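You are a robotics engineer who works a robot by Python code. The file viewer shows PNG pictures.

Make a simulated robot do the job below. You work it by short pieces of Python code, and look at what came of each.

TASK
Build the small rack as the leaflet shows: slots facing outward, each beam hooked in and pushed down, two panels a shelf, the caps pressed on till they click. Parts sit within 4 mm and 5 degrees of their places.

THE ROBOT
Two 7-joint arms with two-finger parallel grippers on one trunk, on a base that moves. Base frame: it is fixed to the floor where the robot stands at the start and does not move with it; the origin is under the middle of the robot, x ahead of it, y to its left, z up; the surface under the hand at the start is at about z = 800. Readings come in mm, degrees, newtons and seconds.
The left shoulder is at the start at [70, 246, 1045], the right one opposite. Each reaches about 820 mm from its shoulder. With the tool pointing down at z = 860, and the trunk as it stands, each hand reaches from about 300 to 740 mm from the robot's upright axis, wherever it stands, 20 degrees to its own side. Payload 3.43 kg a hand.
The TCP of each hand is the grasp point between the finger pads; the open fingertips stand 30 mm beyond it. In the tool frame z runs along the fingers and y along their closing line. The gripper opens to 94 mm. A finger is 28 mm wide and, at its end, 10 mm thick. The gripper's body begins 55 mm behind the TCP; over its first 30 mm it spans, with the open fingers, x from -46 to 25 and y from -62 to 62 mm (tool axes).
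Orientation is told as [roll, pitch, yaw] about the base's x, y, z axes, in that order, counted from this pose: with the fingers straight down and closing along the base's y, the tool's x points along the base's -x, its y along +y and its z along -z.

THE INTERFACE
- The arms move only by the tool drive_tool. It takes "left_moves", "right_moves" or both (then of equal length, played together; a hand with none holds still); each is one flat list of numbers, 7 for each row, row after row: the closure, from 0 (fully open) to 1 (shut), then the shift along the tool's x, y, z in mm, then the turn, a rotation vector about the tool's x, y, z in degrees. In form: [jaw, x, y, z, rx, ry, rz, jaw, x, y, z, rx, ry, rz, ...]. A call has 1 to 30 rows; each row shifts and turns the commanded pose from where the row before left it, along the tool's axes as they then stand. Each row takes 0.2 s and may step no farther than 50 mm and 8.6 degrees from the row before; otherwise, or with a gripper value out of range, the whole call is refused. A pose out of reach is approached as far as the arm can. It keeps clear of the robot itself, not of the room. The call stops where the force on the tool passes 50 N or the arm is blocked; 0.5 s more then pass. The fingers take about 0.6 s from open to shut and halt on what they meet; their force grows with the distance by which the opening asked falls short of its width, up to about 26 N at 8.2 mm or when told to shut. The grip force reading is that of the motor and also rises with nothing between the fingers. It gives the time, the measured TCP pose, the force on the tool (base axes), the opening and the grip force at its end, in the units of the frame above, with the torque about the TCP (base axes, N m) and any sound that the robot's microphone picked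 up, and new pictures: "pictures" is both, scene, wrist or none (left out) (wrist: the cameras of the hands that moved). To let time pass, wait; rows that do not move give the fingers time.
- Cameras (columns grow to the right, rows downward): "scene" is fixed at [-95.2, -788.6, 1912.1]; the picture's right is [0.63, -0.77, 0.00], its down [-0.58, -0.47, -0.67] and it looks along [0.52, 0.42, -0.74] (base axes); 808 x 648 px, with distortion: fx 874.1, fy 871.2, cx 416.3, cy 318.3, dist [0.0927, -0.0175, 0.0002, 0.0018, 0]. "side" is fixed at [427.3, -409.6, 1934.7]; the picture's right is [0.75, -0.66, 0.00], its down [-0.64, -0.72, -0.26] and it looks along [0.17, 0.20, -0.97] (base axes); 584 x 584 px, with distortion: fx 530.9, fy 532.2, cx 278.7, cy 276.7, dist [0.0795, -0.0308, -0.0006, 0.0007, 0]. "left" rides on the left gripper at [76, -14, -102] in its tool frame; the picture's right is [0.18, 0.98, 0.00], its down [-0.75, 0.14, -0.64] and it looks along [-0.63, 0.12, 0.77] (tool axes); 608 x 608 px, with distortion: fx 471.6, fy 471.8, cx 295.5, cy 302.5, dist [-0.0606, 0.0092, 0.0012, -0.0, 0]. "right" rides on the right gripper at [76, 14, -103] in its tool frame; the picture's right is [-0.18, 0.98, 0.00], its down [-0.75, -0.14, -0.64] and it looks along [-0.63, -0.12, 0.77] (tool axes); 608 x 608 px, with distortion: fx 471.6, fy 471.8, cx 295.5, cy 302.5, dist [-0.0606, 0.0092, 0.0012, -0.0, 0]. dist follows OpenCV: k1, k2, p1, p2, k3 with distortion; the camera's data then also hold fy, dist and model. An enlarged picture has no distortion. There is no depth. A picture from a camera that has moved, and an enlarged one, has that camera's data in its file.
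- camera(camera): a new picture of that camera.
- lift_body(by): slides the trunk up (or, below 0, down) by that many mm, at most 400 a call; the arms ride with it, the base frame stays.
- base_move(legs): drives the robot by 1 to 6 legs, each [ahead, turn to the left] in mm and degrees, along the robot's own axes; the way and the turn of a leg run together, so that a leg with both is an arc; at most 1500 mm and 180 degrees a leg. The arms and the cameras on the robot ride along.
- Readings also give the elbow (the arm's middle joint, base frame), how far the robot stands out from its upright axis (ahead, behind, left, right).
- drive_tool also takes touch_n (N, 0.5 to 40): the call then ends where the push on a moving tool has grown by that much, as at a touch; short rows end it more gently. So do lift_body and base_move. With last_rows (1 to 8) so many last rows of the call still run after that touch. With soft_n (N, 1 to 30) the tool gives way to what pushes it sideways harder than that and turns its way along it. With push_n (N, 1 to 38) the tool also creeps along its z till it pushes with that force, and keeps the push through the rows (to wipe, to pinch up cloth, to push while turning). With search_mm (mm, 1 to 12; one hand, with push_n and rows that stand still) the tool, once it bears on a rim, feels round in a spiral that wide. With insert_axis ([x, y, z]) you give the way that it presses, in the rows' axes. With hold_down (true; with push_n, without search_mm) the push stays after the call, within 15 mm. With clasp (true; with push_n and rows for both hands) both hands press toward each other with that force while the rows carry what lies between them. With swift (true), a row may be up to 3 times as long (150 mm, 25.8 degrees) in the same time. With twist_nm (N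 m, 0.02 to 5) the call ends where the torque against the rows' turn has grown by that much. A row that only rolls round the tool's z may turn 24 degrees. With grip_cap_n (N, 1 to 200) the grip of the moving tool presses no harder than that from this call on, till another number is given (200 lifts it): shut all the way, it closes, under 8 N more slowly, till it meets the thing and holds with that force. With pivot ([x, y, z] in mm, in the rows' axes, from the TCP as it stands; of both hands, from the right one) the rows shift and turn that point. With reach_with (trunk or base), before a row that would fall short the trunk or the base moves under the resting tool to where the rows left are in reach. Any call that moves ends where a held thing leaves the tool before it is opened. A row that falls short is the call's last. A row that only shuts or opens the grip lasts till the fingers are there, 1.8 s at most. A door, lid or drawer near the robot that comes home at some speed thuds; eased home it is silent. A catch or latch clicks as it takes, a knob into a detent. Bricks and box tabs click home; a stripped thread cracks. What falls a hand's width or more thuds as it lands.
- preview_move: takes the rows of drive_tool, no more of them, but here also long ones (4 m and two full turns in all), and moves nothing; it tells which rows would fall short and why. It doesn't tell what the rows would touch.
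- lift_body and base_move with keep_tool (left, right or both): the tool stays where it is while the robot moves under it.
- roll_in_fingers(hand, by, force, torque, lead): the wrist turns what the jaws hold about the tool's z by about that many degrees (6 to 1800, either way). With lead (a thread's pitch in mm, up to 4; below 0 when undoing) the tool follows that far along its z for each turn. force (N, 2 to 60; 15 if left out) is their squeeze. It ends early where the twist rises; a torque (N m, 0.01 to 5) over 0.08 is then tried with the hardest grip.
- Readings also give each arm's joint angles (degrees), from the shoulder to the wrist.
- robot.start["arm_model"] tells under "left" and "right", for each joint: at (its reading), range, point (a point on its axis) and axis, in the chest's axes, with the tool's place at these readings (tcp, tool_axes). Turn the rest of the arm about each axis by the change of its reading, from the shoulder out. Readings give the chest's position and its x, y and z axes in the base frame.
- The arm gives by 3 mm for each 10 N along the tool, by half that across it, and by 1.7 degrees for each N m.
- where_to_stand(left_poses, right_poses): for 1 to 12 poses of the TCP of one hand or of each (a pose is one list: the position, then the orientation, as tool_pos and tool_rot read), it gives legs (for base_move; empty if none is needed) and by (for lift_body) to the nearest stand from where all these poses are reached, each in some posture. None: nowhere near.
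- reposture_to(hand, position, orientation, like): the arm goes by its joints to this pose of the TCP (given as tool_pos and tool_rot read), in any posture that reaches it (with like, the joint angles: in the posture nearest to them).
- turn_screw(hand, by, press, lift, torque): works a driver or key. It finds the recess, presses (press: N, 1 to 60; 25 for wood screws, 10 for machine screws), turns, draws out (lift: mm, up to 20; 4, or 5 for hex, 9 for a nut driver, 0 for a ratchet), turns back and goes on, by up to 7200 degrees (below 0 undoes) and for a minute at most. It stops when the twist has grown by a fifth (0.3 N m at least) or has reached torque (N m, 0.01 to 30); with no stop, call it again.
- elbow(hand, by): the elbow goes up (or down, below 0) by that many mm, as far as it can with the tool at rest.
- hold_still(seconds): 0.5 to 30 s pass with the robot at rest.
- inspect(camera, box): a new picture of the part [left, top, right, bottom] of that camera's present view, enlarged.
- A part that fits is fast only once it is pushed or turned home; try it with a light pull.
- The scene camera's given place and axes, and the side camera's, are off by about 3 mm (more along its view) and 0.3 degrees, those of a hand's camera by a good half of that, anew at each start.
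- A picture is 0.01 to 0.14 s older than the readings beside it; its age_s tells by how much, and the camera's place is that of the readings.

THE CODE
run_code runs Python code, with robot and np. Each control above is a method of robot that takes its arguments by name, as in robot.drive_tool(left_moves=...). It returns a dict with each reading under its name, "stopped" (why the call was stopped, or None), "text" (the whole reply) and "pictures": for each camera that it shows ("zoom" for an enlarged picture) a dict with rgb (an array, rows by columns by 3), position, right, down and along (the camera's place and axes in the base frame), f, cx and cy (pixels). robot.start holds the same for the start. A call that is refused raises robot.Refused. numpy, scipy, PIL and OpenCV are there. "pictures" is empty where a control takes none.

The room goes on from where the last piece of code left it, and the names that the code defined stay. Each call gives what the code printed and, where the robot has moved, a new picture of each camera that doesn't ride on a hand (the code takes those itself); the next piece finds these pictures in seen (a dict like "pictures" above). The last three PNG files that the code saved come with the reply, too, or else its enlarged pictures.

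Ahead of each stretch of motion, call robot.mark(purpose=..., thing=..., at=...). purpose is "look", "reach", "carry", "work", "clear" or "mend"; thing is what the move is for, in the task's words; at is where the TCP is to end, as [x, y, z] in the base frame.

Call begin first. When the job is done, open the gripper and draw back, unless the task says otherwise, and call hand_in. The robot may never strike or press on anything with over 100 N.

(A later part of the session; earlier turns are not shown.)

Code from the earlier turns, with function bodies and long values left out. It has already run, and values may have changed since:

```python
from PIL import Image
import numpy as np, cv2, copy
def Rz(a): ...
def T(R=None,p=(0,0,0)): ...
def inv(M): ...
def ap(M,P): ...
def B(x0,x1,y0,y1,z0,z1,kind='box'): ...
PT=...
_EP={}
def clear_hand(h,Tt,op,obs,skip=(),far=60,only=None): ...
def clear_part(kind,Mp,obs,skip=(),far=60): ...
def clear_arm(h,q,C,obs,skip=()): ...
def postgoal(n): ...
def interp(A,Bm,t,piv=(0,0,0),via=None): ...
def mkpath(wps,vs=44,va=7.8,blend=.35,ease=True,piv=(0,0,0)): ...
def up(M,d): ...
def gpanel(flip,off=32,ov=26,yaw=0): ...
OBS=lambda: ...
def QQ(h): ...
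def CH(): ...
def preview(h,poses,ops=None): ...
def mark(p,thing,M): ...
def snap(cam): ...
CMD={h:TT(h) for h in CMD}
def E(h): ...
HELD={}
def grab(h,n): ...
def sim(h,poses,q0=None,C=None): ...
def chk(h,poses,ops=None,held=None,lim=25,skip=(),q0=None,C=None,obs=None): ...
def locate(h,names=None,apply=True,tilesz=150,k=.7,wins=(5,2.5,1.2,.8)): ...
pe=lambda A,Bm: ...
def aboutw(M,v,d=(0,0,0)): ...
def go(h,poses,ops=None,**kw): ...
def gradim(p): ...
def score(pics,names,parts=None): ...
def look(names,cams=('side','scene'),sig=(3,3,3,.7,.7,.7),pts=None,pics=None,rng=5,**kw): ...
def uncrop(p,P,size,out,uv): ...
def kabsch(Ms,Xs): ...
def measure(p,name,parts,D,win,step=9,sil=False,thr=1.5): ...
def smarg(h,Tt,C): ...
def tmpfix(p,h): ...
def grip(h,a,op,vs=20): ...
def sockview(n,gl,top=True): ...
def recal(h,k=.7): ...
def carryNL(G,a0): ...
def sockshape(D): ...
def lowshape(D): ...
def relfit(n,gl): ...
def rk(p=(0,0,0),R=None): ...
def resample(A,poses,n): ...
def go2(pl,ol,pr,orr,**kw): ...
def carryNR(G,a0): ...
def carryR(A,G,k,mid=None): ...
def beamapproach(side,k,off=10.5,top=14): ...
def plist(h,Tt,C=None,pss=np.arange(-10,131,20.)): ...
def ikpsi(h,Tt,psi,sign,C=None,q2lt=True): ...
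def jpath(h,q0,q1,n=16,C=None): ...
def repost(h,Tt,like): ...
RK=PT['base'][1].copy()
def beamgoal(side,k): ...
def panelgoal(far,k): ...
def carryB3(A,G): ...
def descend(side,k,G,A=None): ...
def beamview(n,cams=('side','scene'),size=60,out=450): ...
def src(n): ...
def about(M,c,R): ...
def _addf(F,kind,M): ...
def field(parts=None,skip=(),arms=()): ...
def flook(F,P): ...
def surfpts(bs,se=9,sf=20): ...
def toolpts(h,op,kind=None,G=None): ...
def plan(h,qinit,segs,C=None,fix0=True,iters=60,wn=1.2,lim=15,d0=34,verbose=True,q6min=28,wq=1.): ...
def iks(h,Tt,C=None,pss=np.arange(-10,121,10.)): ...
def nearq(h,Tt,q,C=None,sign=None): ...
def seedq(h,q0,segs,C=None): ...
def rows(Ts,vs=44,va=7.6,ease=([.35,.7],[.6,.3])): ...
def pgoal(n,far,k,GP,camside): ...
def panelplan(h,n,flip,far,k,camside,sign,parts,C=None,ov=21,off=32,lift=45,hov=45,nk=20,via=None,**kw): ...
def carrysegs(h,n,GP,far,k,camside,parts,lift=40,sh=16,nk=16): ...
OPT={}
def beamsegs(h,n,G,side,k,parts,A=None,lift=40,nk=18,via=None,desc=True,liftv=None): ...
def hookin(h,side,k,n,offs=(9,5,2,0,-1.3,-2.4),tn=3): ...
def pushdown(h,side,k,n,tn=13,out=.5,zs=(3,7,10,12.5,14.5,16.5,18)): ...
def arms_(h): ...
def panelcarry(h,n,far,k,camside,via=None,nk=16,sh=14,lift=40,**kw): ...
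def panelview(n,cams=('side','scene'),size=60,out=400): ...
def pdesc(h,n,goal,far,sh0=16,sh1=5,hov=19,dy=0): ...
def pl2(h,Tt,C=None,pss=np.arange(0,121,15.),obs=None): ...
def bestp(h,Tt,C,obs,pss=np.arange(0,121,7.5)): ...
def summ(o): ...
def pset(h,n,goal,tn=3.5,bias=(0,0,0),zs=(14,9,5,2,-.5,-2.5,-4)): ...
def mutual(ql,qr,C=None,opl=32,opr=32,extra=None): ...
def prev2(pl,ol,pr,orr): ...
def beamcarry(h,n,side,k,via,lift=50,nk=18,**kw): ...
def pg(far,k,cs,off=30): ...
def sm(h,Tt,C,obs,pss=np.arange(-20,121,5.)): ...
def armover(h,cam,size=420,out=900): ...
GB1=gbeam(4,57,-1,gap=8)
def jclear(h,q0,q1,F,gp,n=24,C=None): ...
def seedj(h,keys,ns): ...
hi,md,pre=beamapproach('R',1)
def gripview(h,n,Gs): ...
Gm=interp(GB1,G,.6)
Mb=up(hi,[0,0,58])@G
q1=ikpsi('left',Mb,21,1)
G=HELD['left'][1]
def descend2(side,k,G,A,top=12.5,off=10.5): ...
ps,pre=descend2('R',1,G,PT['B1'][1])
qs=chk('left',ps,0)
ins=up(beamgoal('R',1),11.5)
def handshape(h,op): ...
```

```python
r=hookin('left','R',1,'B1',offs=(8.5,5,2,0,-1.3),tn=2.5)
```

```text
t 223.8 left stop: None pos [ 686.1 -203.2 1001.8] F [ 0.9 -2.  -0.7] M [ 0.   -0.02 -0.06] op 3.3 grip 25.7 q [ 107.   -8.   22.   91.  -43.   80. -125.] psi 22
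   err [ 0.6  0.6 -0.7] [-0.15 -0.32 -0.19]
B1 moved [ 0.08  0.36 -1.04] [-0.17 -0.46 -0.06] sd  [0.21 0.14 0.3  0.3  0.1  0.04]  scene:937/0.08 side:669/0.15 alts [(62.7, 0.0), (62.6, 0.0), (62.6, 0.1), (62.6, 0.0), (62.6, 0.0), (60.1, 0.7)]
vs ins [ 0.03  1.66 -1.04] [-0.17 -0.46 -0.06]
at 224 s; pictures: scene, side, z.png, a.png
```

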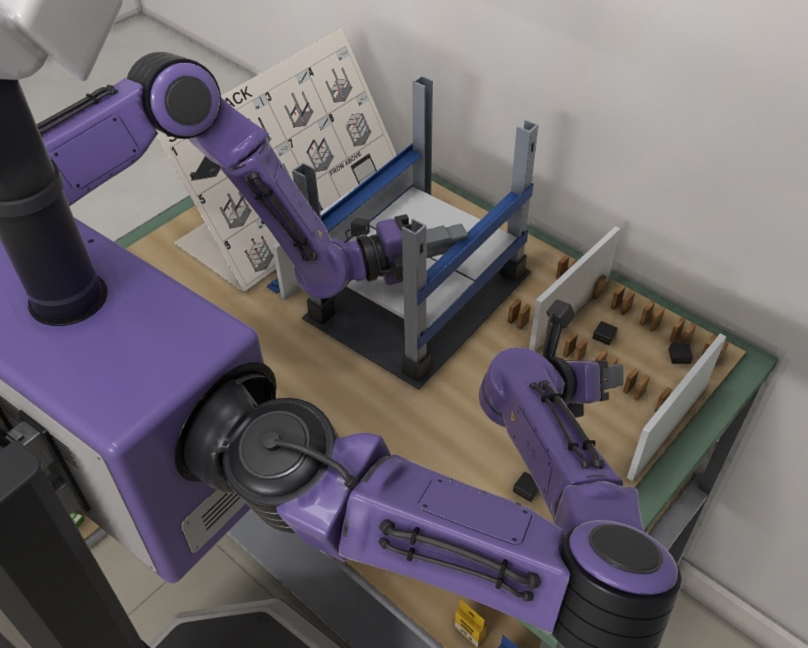

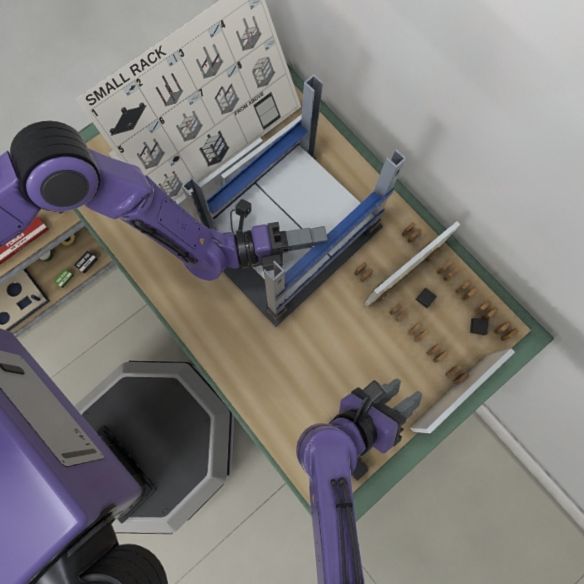

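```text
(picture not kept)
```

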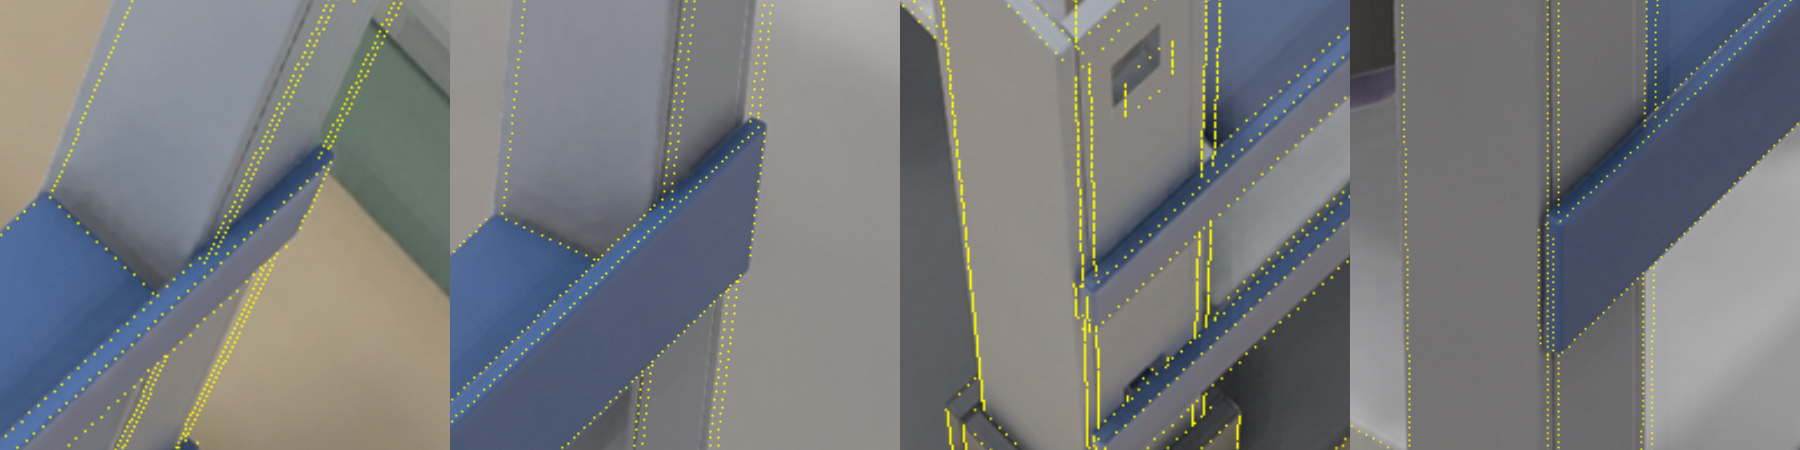

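```python
r=pushdown('left','R',1,'B1',out=1.0,zs=(4,7.5,10,12.5,14.5,16.5,18))
```

```text
t 225.4 left stop: None pos [ 684.5 -205.9  991.1] F [ 0.8 -1.7  9.7] M [-0.32 -0.09 -0.11] op 3.3 grip 26.1 q [ 104.   -8.   22.   89.  -43.   81. -125.] psi 22
   err [-0.9 -1.1  5.2] [-0.99 -0.72 -0.04]
B1 moved [-0.52 -0.53  7.05] [-1.28  0.02  0.14] sd  [0.19 0.13 0.28 0.3  0.09 0.04]  scene:955/0.08 side:696/0.12 alts [(66.1, 0.0), (65.9, 0.2), (65.8, 0.2), (65.7, 0.1), (43.3, 5.4), (41.5, 7.3)]
vs goal [-0.55  0.13  0.55] [-1.28  0.02  0.14]
at 225 s; pictures: scene, side, z.png, a.png
```

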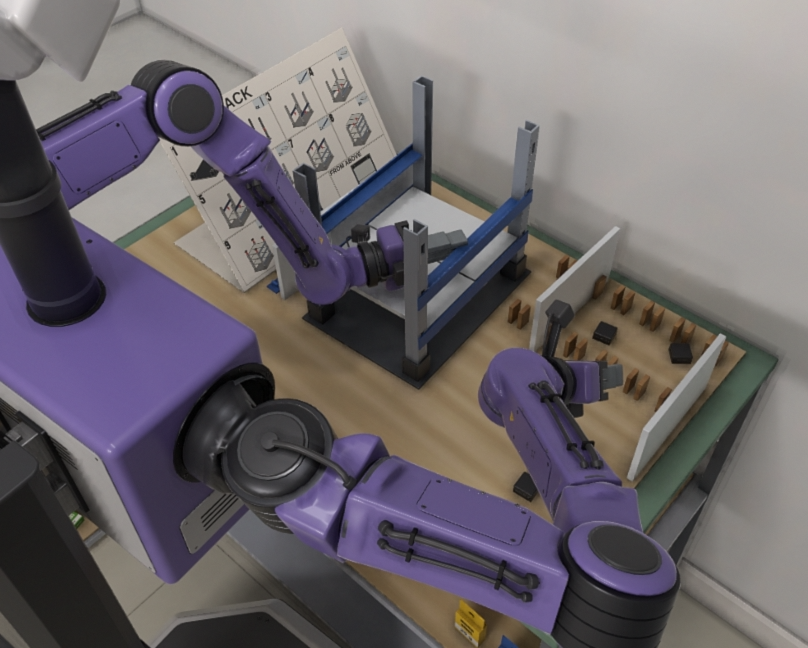

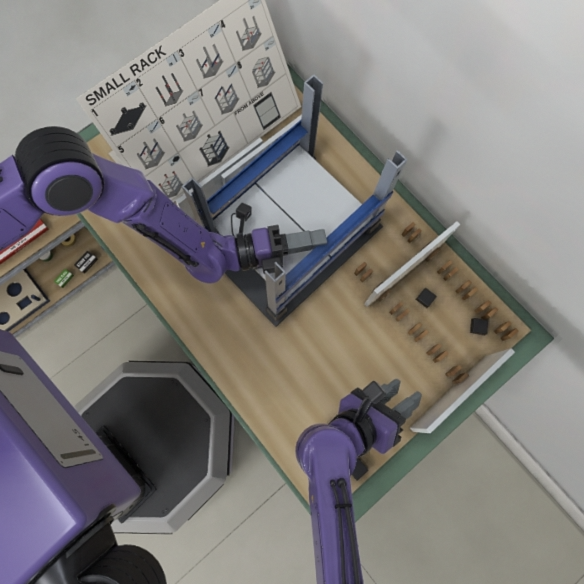

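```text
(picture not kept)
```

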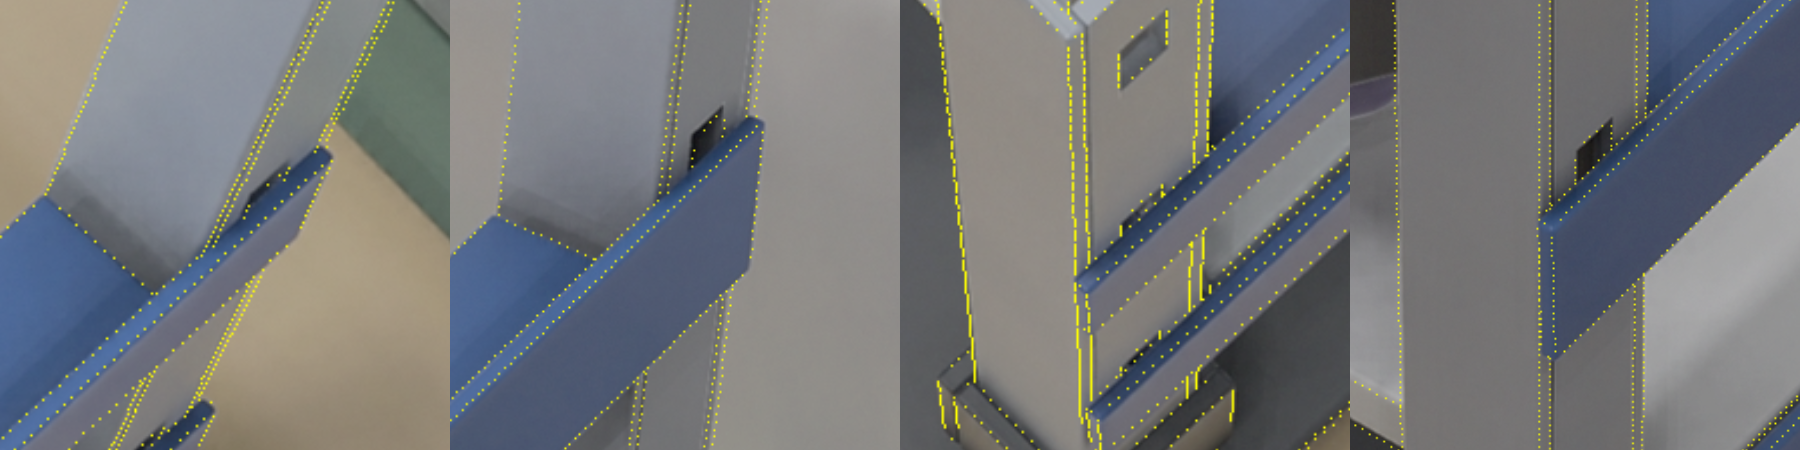

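```python
look(['A2','A3'],sig=(1,1,0,0,0,.5),rng=3)
A=up(E('left'),[0,0,5.5]);HELD.pop('left',None)
GP2=gpanel(1,off=31,ov=21);a2=PT['A2'][1]@GP2;print(np.round(a2,2),clear_hand('left',a2,34,OBS())[:5]);print([q.round() for q in iks('left',a2)])
F=field(PT,arms=arms_('right'));gh=toolpts('left',36)
w0=up(A,[0,0,6]);w1=up(about(w0,ap(w0,[0,0,-190]),Rz(4.5)),[-2,-1,4])
for cs_ in(-1,1):
    segs=[dict(n=1,goal=w1,F=F,g=gh,free=False),dict(n=18,goal=up(a2,60),F=F,g=gh,via=[up(w1,[0,0,90]),T(interp(w1,a2,.4)[:3,:3],[680,-120,1150]),T(interp(w1,a2,.9)[:3,:3],[640,40,1130])]),dict(n=2,goal=a2,F=F,g=gh,free=False,stop=True)]
    cs,gA2=carrysegs('left','A2',GP2,1,1,cs_,PT,lift=90);cs[1]['via']=[up(a2,[0,0,330]),up(cs[1]['goal'],70)]
    p=plan('left',seedc('left',QQ('left'),segs+cs),segs+cs,iters=80);OPT[cs_]=p
pshow(OPT[-1],2)
```

```text
A2 moved [ 0.08 -0.06  0.  ] [ 0.    0.   -0.03] sd  [0.22 0.14 0.13]  scene:166/0.06 side:185/0.05 alts [(30.2, 0.0), (30.2, 0.0)]
A3 moved [-0.02 -0.02  0.  ] [ 0.    0.   -0.01] sd  [0.22 0.13 0.12]  side:278/0.06 alts [(20.3, 0.0), (20.3, 0.0)]
[[  1.   -0.    0.  632.2]
 [ -0.   -1.    0.   41.9]
 [  0.    0.   -1.  945.1]
 [  0.    0.    0.    1. ]] [(9.6, 'B4'), (12.1, 'A2'), (12.7, 'A3'), (34.5, 'P4'), (34.6, 'B3')]
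[array([114.,  23.,  33.,  83., 110.,  60.,  15.]), array([ 114.,   23.,   33.,   83.,  -38.,  -60., -133.])]
plan cost 57 it 7 clr 9 arm 12 marg (14.2, 'q2@41') null 17 len 36.6 q [ 104.   -8.   22.   89.  -43.   81. -125.] [ 113.   -9.   23.   99. -134.  -98.  -82.]
plan cost 1538 it 12 clr 9 arm 12 marg (10.2, 'q7@18') null 29 len 42.2 q [ 104.   -8.   22.   89.  -43.   81. -125.] [ 108.  -12.   30.   92.  -10.   98. -149.]
[ 691. -193. 1001.] [ 0.9 -0.5 -0. ] [0.5 0.9 0. ] [ 107.   -8.   23.   91.  -38.   81. -128.] [99. 12.]
[ 703. -200. 1104.] [ 0.9 -0.5 -0.1] [0.5 0.9 0.1] [ 125.   -3.   29.  100.  -24.   60. -128.] [27. 17.]
[ 713. -191. 1133.] [ 0.8 -0.5 -0.3] [0.6 0.8 0.1] [ 130.    4.   30.   99.  -27.   37. -121.] [43. 18.]
[ 714. -161. 1131.] [ 0.7 -0.6 -0.4] [0.7 0.7 0.2] [ 129.   15.   35.   96.  -38.   14. -116.] [42. 36.]
[ 706. -125. 1118.] [ 0.6 -0.6 -0.6] [0.8 0.6 0.2] [ 125.   26.   42.   94.  -41.   -9. -117.] [36. 50.]
[ 692.  -84. 1103.] [ 0.4 -0.5 -0.7] [0.9 0.4 0.2] [ 124.   31.   44.   93.  -39.  -28. -121.] [35. 50.]
[ 676.  -42. 1087.] [ 0.3 -0.4 -0.9] [0.9 0.3 0.2] [ 125.   33.   44.   91.  -36.  -43. -124.] [33. 50.]
[ 659.   -1. 1071.] [ 0.2 -0.3 -0.9] [1.  0.2 0.2] [ 126.   32.   41.   90.  -34.  -56. -127.] [31. 50.]
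[ 643.   32. 1047.] [ 0.1 -0.1 -1. ] [1.  0.  0.1] [ 125.   30.   38.   88.  -34.  -66. -128.] [23. 50.]
[ 632.   42. 1005.] [ 0. -0. -1.] [ 1. -0.  0.] [ 120.   27.   37.   86.  -36.  -69. -129.] [27. 50.]
[632.  42. 945.] [ 0.  0. -1.] [ 1. -0.  0.] [ 113.   25.   36.   83.  -41.  -62. -130.] [99. 50.]
[ 632.   42. 1035.] [ 0.  0. -1.] [ 1. -0.  0.] [ 123.   28.   38.   87.  -34.  -73. -128.] [99. 50.]
[ 642.   70. 1094.] [ 0.1  0.1 -1. ] [ 1.  -0.1  0.1] [ 132.   28.   36.   89.  -39.  -77. -126.] [46. 50.]
[ 656.   66. 1135.] [ 0.3  0.3 -0.9] [ 1.  -0.2  0.2] [ 138.   24.   35.   93.  -48.  -77. -125.] [56. 50.]
[ 669.   49. 1170.] [ 0.5  0.4 -0.8] [ 0.9 -0.4  0.3] [ 142.   19.   35.   96.  -60.  -76. -123.] [40. 50.]
[ 680.   21. 1197.] [ 0.6  0.5 -0.6] [ 0.7 -0.6  0.3] [ 144.   14.   36.  100.  -73.  -74. -120.] [25. 50.]
[ 686.  -16. 1209.] [ 0.8  0.4 -0.4] [ 0.6 -0.8  0.3] [ 145.    9.   36.  104.  -88.  -73. -115.] [32. 50.]
[ 687.  -56. 1209.] [ 0.9  0.3 -0.3] [ 0.4 -0.9  0.2] [ 144.    4.   35.  108. -104.  -75. -108.] [48. 50.]
[ 683.  -89. 1194.] [ 1.   0.2 -0.1] [ 0.2 -1.   0.1] [ 141.   -0.   33.  111. -119.  -80. -100.] [44. 50.]
[ 679. -103. 1140.] [ 1.  0. -0.] [ 0. -1.  0.] [ 133.   -4.   29.  111. -131.  -89.  -90.] [16. 25.]
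[ 684. -102. 1026.] [1. 0. 0.] [ 0. -1.  0.] [ 113.   -9.   23.   99. -134.  -98.  -82.] [99. 21.]
at 225 s; pictures: z.png
```

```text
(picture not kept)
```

```python
p=OPT[-1]
pl=[A,w0]+rows([w0]+p['T'][1:20]+[up(a2,34)],vs=40,va=7,ease=([.35,.7],[.6,.3]))
qs=chk('left',pl,36,held=False,lim=28);print(np.round(qs[:,4:]).T)
if preview('left',pl,36):
    mark('reach','third panel (after letting go of the fourth beam)',a2)
    r=go('left',pl,36)
    look(['B1'],sig=(2,2,2,1,.7,.7),rng=3);print(pe(PT['B1'][1],beamgoal('R',1)))
    look(['P1','P2','P3','P4'],sig=(.5,.5,0,1,1,1),rng=3)
    for n_,k in(('P1','NR'),('P2','FR'),('P3','FL'),('P4','NL')):print(n_,pe(PT[n_][1],postgoal(k)))
    locate('left',apply=True,k=.9)
    c=snap('left');Image.fromarray(c['rgb']).save('a.png')
```

```text
rows 23 margin (14.6, 'q2@0') maxstep 14 min|q6| 2
  hand-B4 3.2@3; hand-B1 3.8@3; arm-P4 10.5@0; hand-A3 18.1@22; hand-A2 18.4@22; hand-P4 18.9@3; hand-P1 24.0@0; hand-A4 25.1@0
  q first [ 105.    -8.4   21.7   89.   -42.4   79.5 -124.9] last [ 117.2   26.3   36.2   85.2  -38.5  -65.6 -129.5] psi [22, 22, 22, 23, 30, 42, 51, 53, 52, 50, 45, 44]
[[ -42.  -42.  -40.  -35.  -30.  -25.  -24.  -28.  -33.  -39.  -43.  -44.
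   -42.  -41.  -39.  -37.  -36.  -35.  -35.  -35.  -36.  -38.  -38.]
 [  80.   79.   80.   78.   73.   63.   49.   37.   26.   14.    2.   -9.
   -20.  -29.  -37.  -44.  -51.  -57.  -62.  -67.  -69.  -67.  -66.]
 [-125. -125. -126. -128. -129. -128. -125. -121. -117. -115. -114. -115.
  -117. -120. -122. -123. -125. -126. -127. -128. -129. -129. -130.]]
preview: every row is in reach
t 231.2 left stop: None pos [633.5  39.9 976.4] F [0.6 0.2 0.1] M [ 0.   -0.03 -0.01] op 36.1 grip 0.0 q [ 118.   25.   35.   86.  -38.  -64. -130.] psi 42
   err [ 1.3 -2.  -2.7] [ 0.09 -0.2  -0.13]
B1 moved [ 0.06 -0.72  0.08] [-1.05 -0.03 -0.12] sd  [0.19 0.12 0.27 0.28 0.09 0.04]  scene:1006/0.07 side:722/0.11 alts [(66.7, 0.0), (66.6, 0.1), (66.4, 0.0), (66.4, 0.1), (66.4, 0.1), (66.4, 0.1)]
[-0.48 -0.58  0.64] [-2.33 -0.01  0.02]
P1 moved [ 0.09 -0.26  0.  ] [ 0.03 -0.02  0.07] sd  [0.3  0.24 0.05 0.06 0.32]  scene:1250/0.12 side:504/0.15 alts [(66.6, 0.0), (66.6, 0.0)]
P2 moved [ 0.02 -0.21  0.  ] [ 0.01 -0.01  0.08] sd  [0.38 0.21 0.05 0.08 0.35]  scene:967/0.07 side:698/0.18 alts [(64.3, 0.0), (62.4, 0.0)]
P3 moved [-0.04  0.06  0.  ] [ 0.08  0.04 -0.  ] sd  [0.41 0.37 0.08 0.08 0.44]  scene:574/0.16 side:488/0.16 alts [(42.1, 0.0), (42.1, 0.0)]
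P4 moved [-0.09 -0.12  0.  ] [ 0.05  0.03 -0.04] sd  [0.21 0.29 0.07 0.05 0.32]  scene:835/0.14 side:980/0.25 alts [(52.5, 0.0), (52.4, 0.0)]
P1 [ 0.17 -0.16  0.81] [0.01 0.   0.44]
P2 [ 0.09 -0.14  0.66] [ 0.01 -0.01  0.24]
P3 [-0.11  0.27  0.32] [-0.03  0.09  1.53]
P4 [-0.29 -0.29  0.65] [-0.08  0.07  1.01]
base:159/0.34 P4:27/0.22 B2:451/0.11 B3:305/0.10 B4:201/0.06 A2:536/0.07 A3:140/0.09 A4:127/0.08
seen-tracked [-0.25 -2.14 -1.47] [-0.03 -0.17 -0.15] seen-read [-1.1  -0.8   0.37] [-0.09 -0.05 -0.07]
at 231 s; pictures: scene, side, z.png, a.png
```

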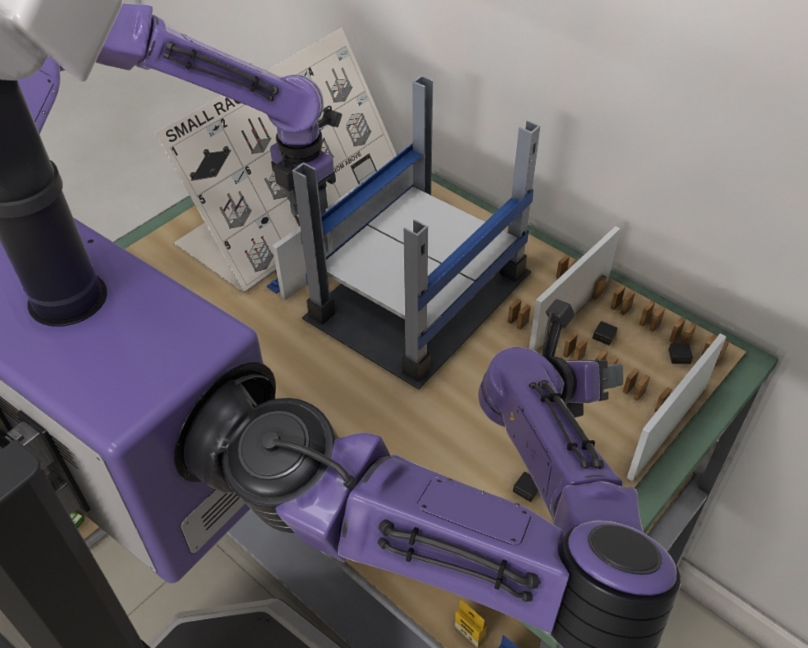

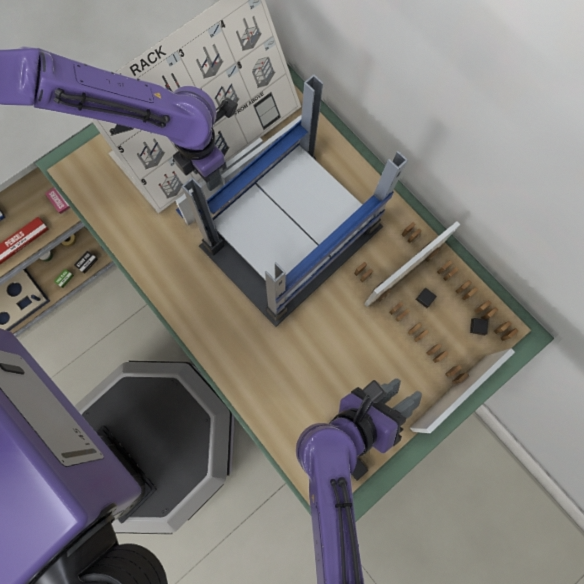

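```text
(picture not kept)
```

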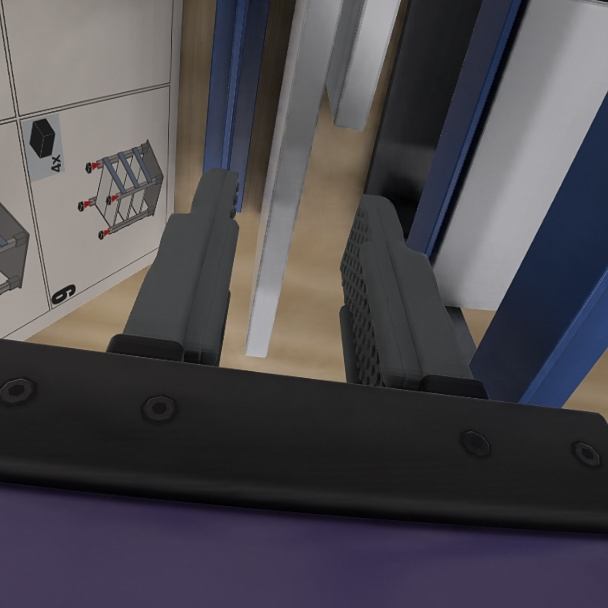

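```python
a=up(a2,[0,.5,0])
r=go('left',[interp(E('left'),a,t) for t in(.3,.7,.93,1)],[36,34,32,30])
locate('left',apply=False)
c=snap('left');Image.fromarray(c['rgb']).save('a.png')
```

```text
t 232.4 left stop: None pos [631.7  43.1 947.1] F [ 0.2  0.7 -0.4] M [-0.01  0.02 -0.01] op 30.3 grip 0.0 q [ 115.   25.   34.   84.  -40.  -61. -131.] psi 42
   err [-0.5  0.7  2. ] [ 0.    0.   -0.03]
base:88/0.12 P4:13/0.28 B2:487/0.10 B3:416/0.09 B4:27/0.14 A2:545/0.08 A3:170/0.12 A4:187/0.10
seen-tracked [-0.64 -0.35  3.46] [-0.15  0.02 -0.17] seen-read [-0.11 -1.06  1.5 ] [-0.15  0.02 -0.14]
at 232 s; pictures: scene, side, z.png, a.png
```

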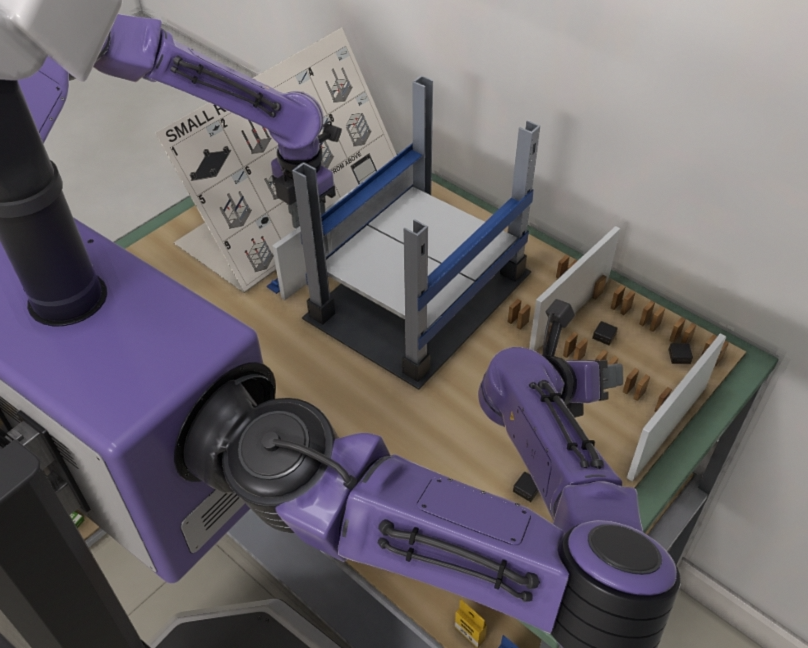

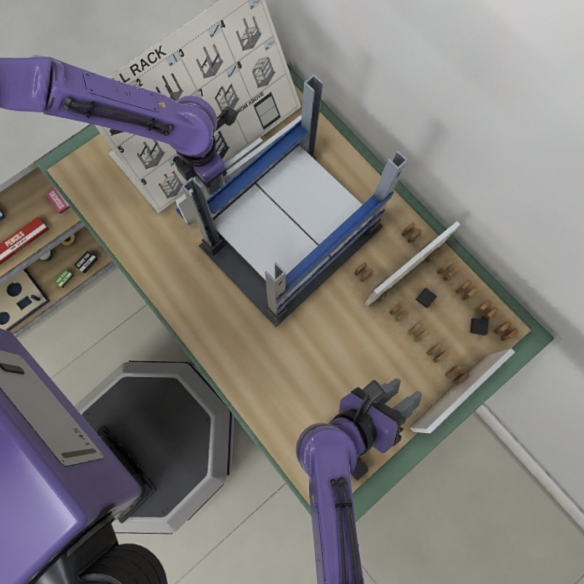

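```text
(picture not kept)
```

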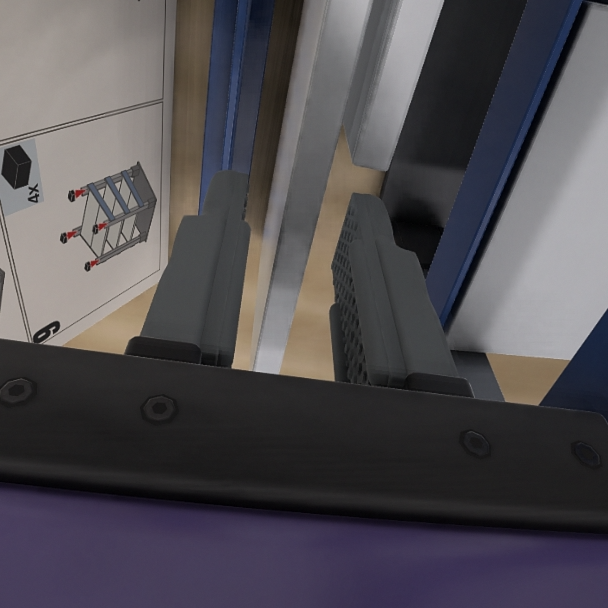

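```python
CMD['left']=up(E('left'),[-.5,-.3,2.9]);a=up(a2,[-.5,.2,0])
r=go('left',[a,a],[16,0])
grab('left','A2');G=HELD['left'][1]
p=panelcarry('left','A2',1,1,-1,d0=42,lift=130,via=[up(a2,[0,0,330]),up(panelgoal(1,1)@T(None,[0,0,0])@inv(T())@GP2 if False else pgoal('',1,1,G,-1)@G,[-20,0,240])]);pshow(p,2)
def minclr(h,ps,ops,skip=(),i0=0):
    held=HELD.get(h);qs,m=sim(h,ps);ops=ops if np.ndim(ops) else [ops]*len(ps);o=(99,)
    for i in range(i0,len(ps)):
        sk=tuple(skip)+((held[0],) if held else ());op=max(ops[i],{'post':24,'beam':4,'panel':10,'cap':30}[PT[held[0]][0]]) if held else ops[i]
        c=[clear_hand(h,ps[i],op,OBS(),sk,far=30)[0],clear_arm(h,qs[i],CH(),OBS(),sk)[0]]+([clear_part(PT[held[0]][0],ps[i]@inv(held[1]),OBS(),sk,far=30)[0]] if held else [])
        o=min(o,min(c)+(i,))
    return o
Ts=p['T'][:p['ntop']]+[up(p['T'][p['ntop']],[0,-1,22])]
ps=rows(Ts,vs=38,va=6.8,ease=([.1,.2,.35,.55],[.6,.3]));chk('left',ps,0,lim=32);preview('left',ps,0)
```

```text
t 233.0 left stop: None pos [633.   43.1 946.1] F [-0.7  0.4  2.7] M [0.02 0.06 0.02] op 9.5 grip 26.0 q [ 114.   24.   34.   84.  -40.  -61. -131.] psi 42
   err [1.3 1.  1. ] [ 0.    0.   -0.03]
plan cost 28 it 9 clr 24 arm 20 marg (14.3, 'q2@20') null 9 len 21.0 q [ 114.   24.   34.   84.  -40.  -61. -131.] [ 113.   -9.   23.  100. -134.  -98.  -82.]
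[ 632.   42. 1010.] [ 0.  0. -1.] [ 1. -0.  0.] [ 122.   27.   35.   87.  -35.  -68. -130.] [99. 50.]
[ 630.   38. 1118.] [ 0.  0. -1.] [ 1.  -0.1  0. ] [ 134.   27.   38.   89.  -28.  -80. -127.] [28. 50.]
[ 627.   19. 1162.] [ 0.2  0.2 -1. ] [ 1.  -0.2  0.1] [ 141.   24.   39.   94.  -35.  -81. -126.] [42. 50.]
[ 626.   -5. 1185.] [ 0.4  0.3 -0.9] [ 0.9 -0.4  0.2] [ 145.   20.   41.   99.  -45.  -79. -126.] [33. 50.]
[ 632.  -29. 1200.] [ 0.5  0.3 -0.8] [ 0.8 -0.6  0.3] [ 148.   15.   42.  104.  -58.  -76. -124.] [28. 50.]
[ 645.  -51. 1211.] [ 0.7  0.4 -0.6] [ 0.6 -0.8  0.3] [ 149.   10.   42.  107.  -74.  -74. -121.] [54. 50.]
[ 659.  -73. 1217.] [ 0.9  0.3 -0.4] [ 0.4 -0.9  0.2] [ 149.    6.   40.  110.  -91.  -73. -115.] [65. 50.]
[ 669.  -92. 1214.] [ 1.   0.2 -0.2] [ 0.2 -1.   0.1] [ 147.    2.   37.  112. -109.  -75. -107.] [67. 50.]
[ 676. -103. 1186.] [ 1.   0.1 -0. ] [ 0.1 -1.   0. ] [ 141.   -2.   32.  113. -125.  -82.  -97.] [38. 50.]
[ 682. -102. 1088.] [1. 0. 0.] [ 0. -1.  0.] [ 124.   -6.   26.  107. -132.  -94.  -85.] [99. 21.]
rows 26 margin (16.5, 'q2@25') maxstep 8 min|q6| 61
  part-table 3.4@0; part-A3 5.2@5; hand-B4 9.8@0; part-B2 12.3@0; hand-A3 13.2@0; hand-P4 23.1@25; part-P3 28.8@13
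  q first [ 114.7   24.6   34.    84.3  -39.4  -61.  -131.2] last [ 140.5   -6.5   27.9  113.2 -129.5  -82.5  -90.4] psi [42, 43, 44, 39, 33, 27, 21, 16, 13]
preview: every row is in reach
at 233 s; pictures: scene, side
```

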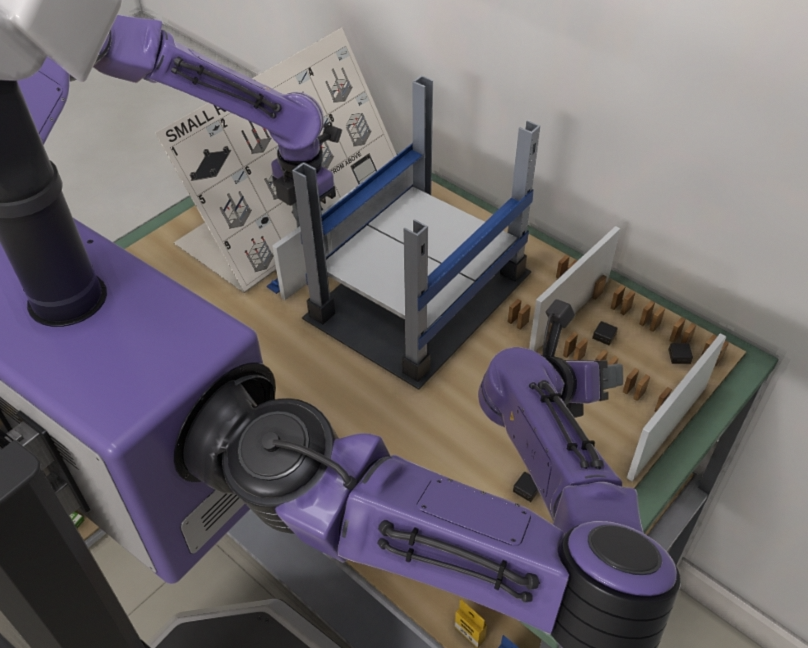

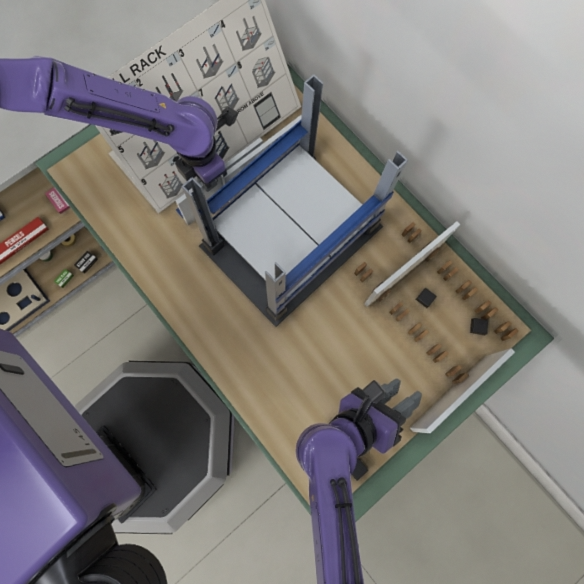

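```python
A=E('left')
Ts=[A,up(A,[0,3,30]),up(A,[0,8,130]),up(p['T'][3],[0,7,0]),up(p['T'][4],[0,4,0])]+p['T'][5:p['ntop']]+[up(p['T'][p['ntop']],[0,-1,22])]
ps=rows(Ts,vs=38,va=6.8,ease=([.1,.2,.35,.55],[.6,.3]));mc=minclr('left',ps,0,i0=3);print(mc,len(ps))
if mc[0]>7 and preview('left',ps,0):
    mark('carry','third panel to the middle shelf, far half',p['goal']@G)
    r=go('left',ps,0)
    if not r['bad']:
        look('A2',sig=(3,3,3,2,3,1.5),rng=6);print(pe(PT['A2'][1],p['top']));print(np.round(HELD['left'][1][:3,3],1));panelview('A2')
        look('A3',sig=(1,1,0,0,0,.5),rng=3)
```

```text
(9.0, 'A3', 3) 26
preview: every row is in reach
t 238.7 left stop: None pos [ 681.3 -101.8 1170.1] F [-0.6  0.4 -2. ] M [ 0.04  0.07 -0.02] op 9.5 grip 25.6 q [ 140.   -6.   28.  113. -130.  -83.  -91.] psi 14
   err [ 2.7  1.4 -1.9] [0.2  0.11 0.24]
A2 moved [ 4.45 -1.68  3.13] [-0.29  0.69  0.41] sd  [0.24 0.2  0.27 0.1  0.15 0.11]  scene:406/0.13 side:273/0.21 alts [(42.5, 0.0), (42.5, 0.0), (42.5, 0.0), (42.5, 0.1), (23.9, 7.3), (23.2, 7.1)]
[ 5.35 -2.11 24.43] [-0.2   0.73  0.51]
[-75.1 -33.9   3.7]
A3 moved [0.11 0.17 0.  ] [ 0.    0.   -0.01] sd  [0.59 0.36 0.4 ]  scene:25/0.05 side:32/0.06 alts [(8.8, 0.0), (8.8, 0.0)]
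at 239 s; pictures: scene, side, a.png, z.png
```

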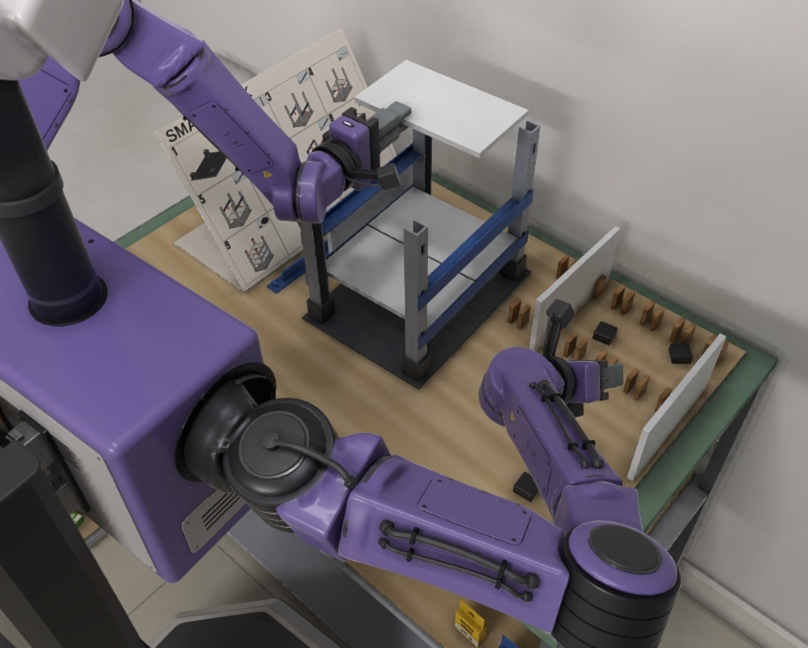

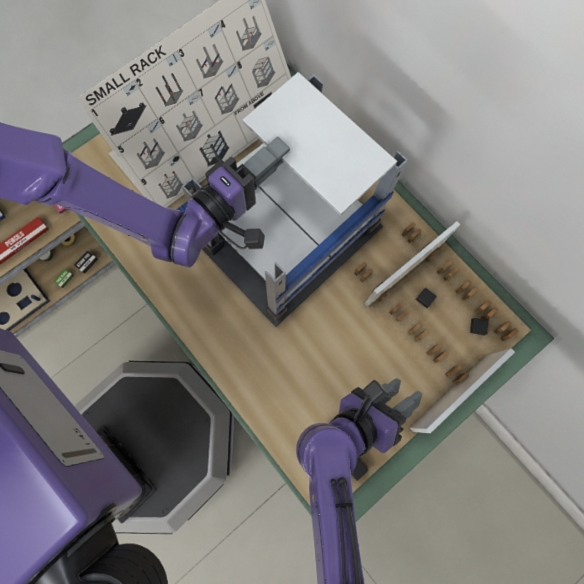

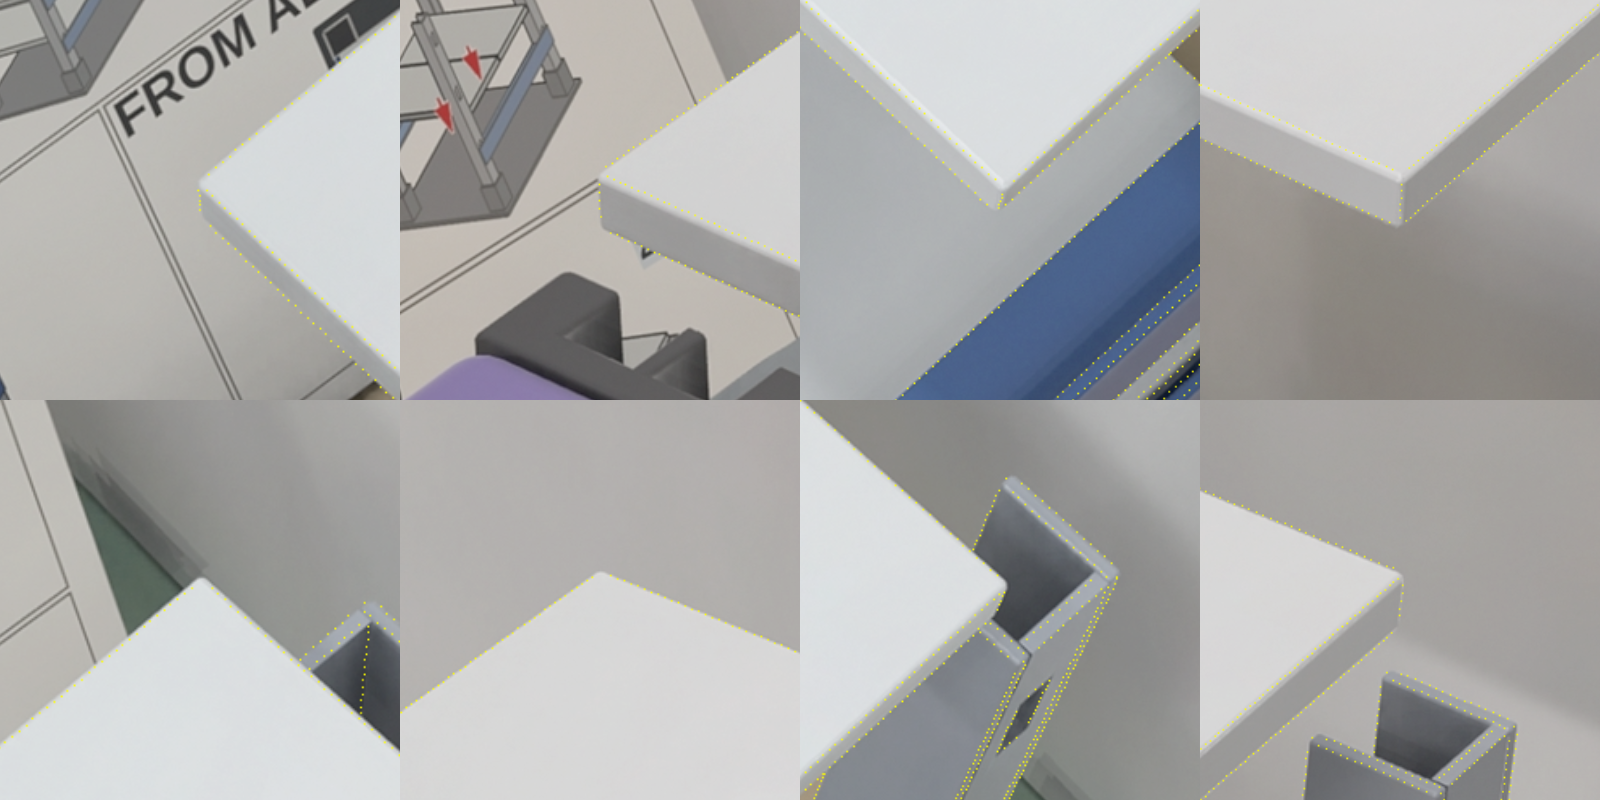

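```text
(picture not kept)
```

```python
gA2=up(p['goal'],RK[:3,0]*.3)
ps,pre=pdesc('left','A2',gA2,1,dy=-3);chk('left',ps,0);mc=minclr('left',ps,0)
if mc[0]>5 and preview('left',ps,0):
    r=go('left',ps,0)
    look('A2',sig=(3,3,3,1,1,1),rng=4);print(pe(PT['A2'][1],pre));panelview('A2')
```

```text
rows 7 margin (10.8, 'q2@6') maxstep 6 min|q6| 84
  part-P3 7.6@6; part-P2 7.7@6; part-B1 8.9@6; part-B4 9.4@6; hand-P4 9.6@4; hand-B4 10.0@6; arm-P4 14.5@6; hand-P1 17.9@3
  q first [ 138.6   -6.1   27.8  112.8 -130.   -84.3  -89.9] last [ 112.4  -12.2   19.7   97.7 -132.8  -96.9  -78.3] psi [14, 14, 15, 15, 16, 16, 16]
preview: every row is in reach
t 240.6 left stop: None pos [ 688.7  -97.6 1017.7] F [ 1.   0.  -1.9] M [0.06 0.1  0.02] op 9.5 grip 25.9 q [ 113.  -12.   20.   98. -133.  -97.  -79.] psi 16
   err [-2.   1.8  0.9] [-0.17  0.19  0.14]
A2 moved [-2.26  0.44  1.27] [ 0.34 -0.1  -0.1 ] sd  [0.24 0.18 0.3  0.1  0.16 0.11]  scene:311/0.03 side:279/0.15 alts [(43.1, 0.0), (43.1, 0.0), (43.1, 0.1), (43.1, 0.1), (43.0, 0.1), (30.9, 2.1)]
[-2.76  0.95  1.45] [ 0.29 -0.04 -0.06]
at 241 s; pictures: scene, side, z.png, a.png
```

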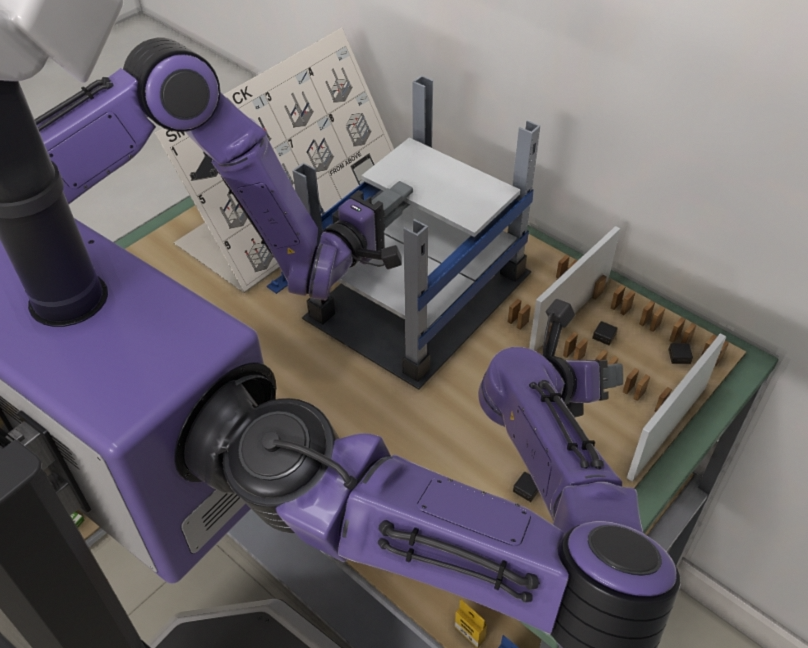

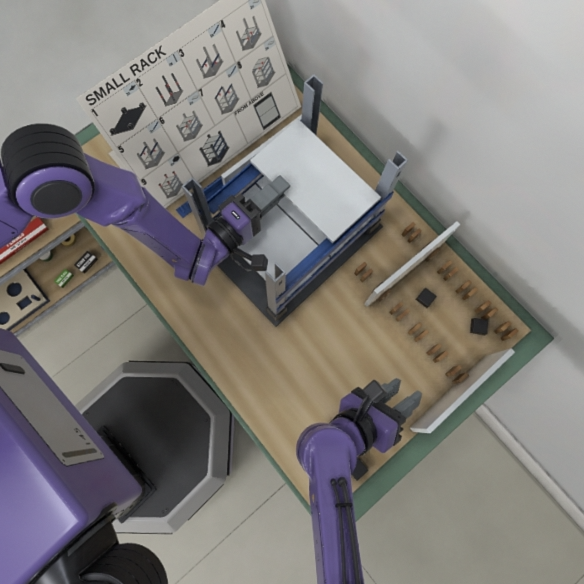

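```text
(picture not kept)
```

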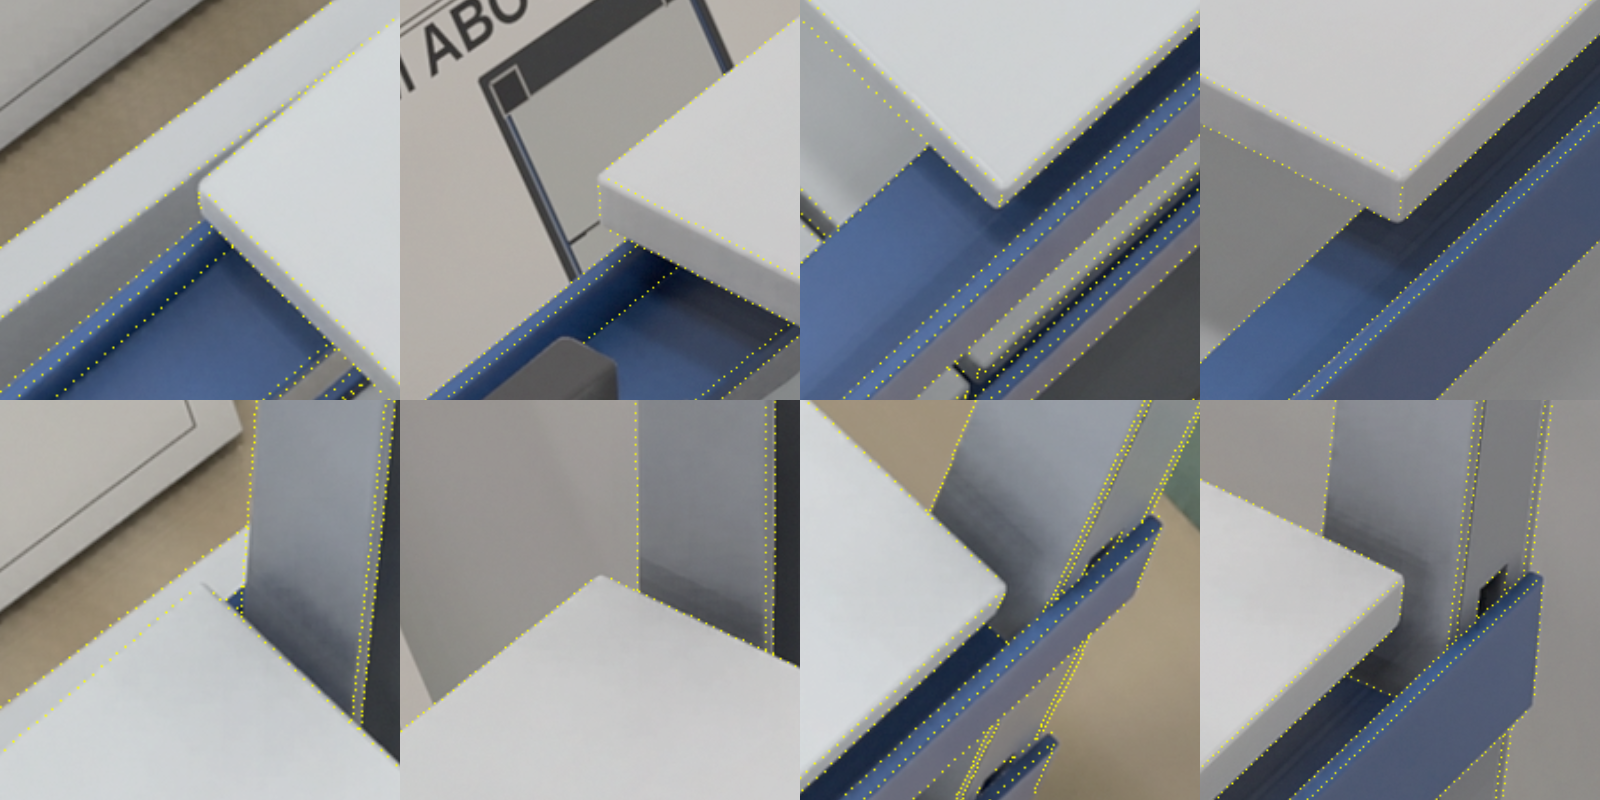

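```python
r=pset('left','A2',gA2,bias=(0,0,0))
```

```text
t 242.8 left stop: stopped in row 8 (left hand): the force on the tool changed by as much as was asked; the commanded pose now lies on the row's line, as far along as the tool got pos [699.9 -97.5 998.7] F [0.3 0.9 0.4] M [0.04 0.08 0.04] op 9.5 grip 25.9 q [ 109.  -13.   18.   94. -134.  -96.  -78.] psi 15
   >> stopped in row 8 (left hand): the force on the tool changed by as much as was asked; the commanded pose now lies on the row's line, as far along as the tool got
   err [2.  2.3 6.2] [-0.13 -0.02  0.04]
A2 moved [ 0.01 -1.65 -1.27] [ 0.25 -0.22  0.01] sd  [0.27 0.19 0.35 0.15 0.16 0.12]  scene:274/0.06 side:280/0.18 alts [(40.5, 0.0), (40.4, 0.0), (40.4, 0.1), (40.4, 0.1), (40.2, 0.2), (34.5, 1.5)]
vs goal [2.01 0.68 1.01] [ 0.12 -0.24  0.05] [ 65.3   0.6 190.5]
at 243 s; pictures: scene, side, z.png, a.png
```

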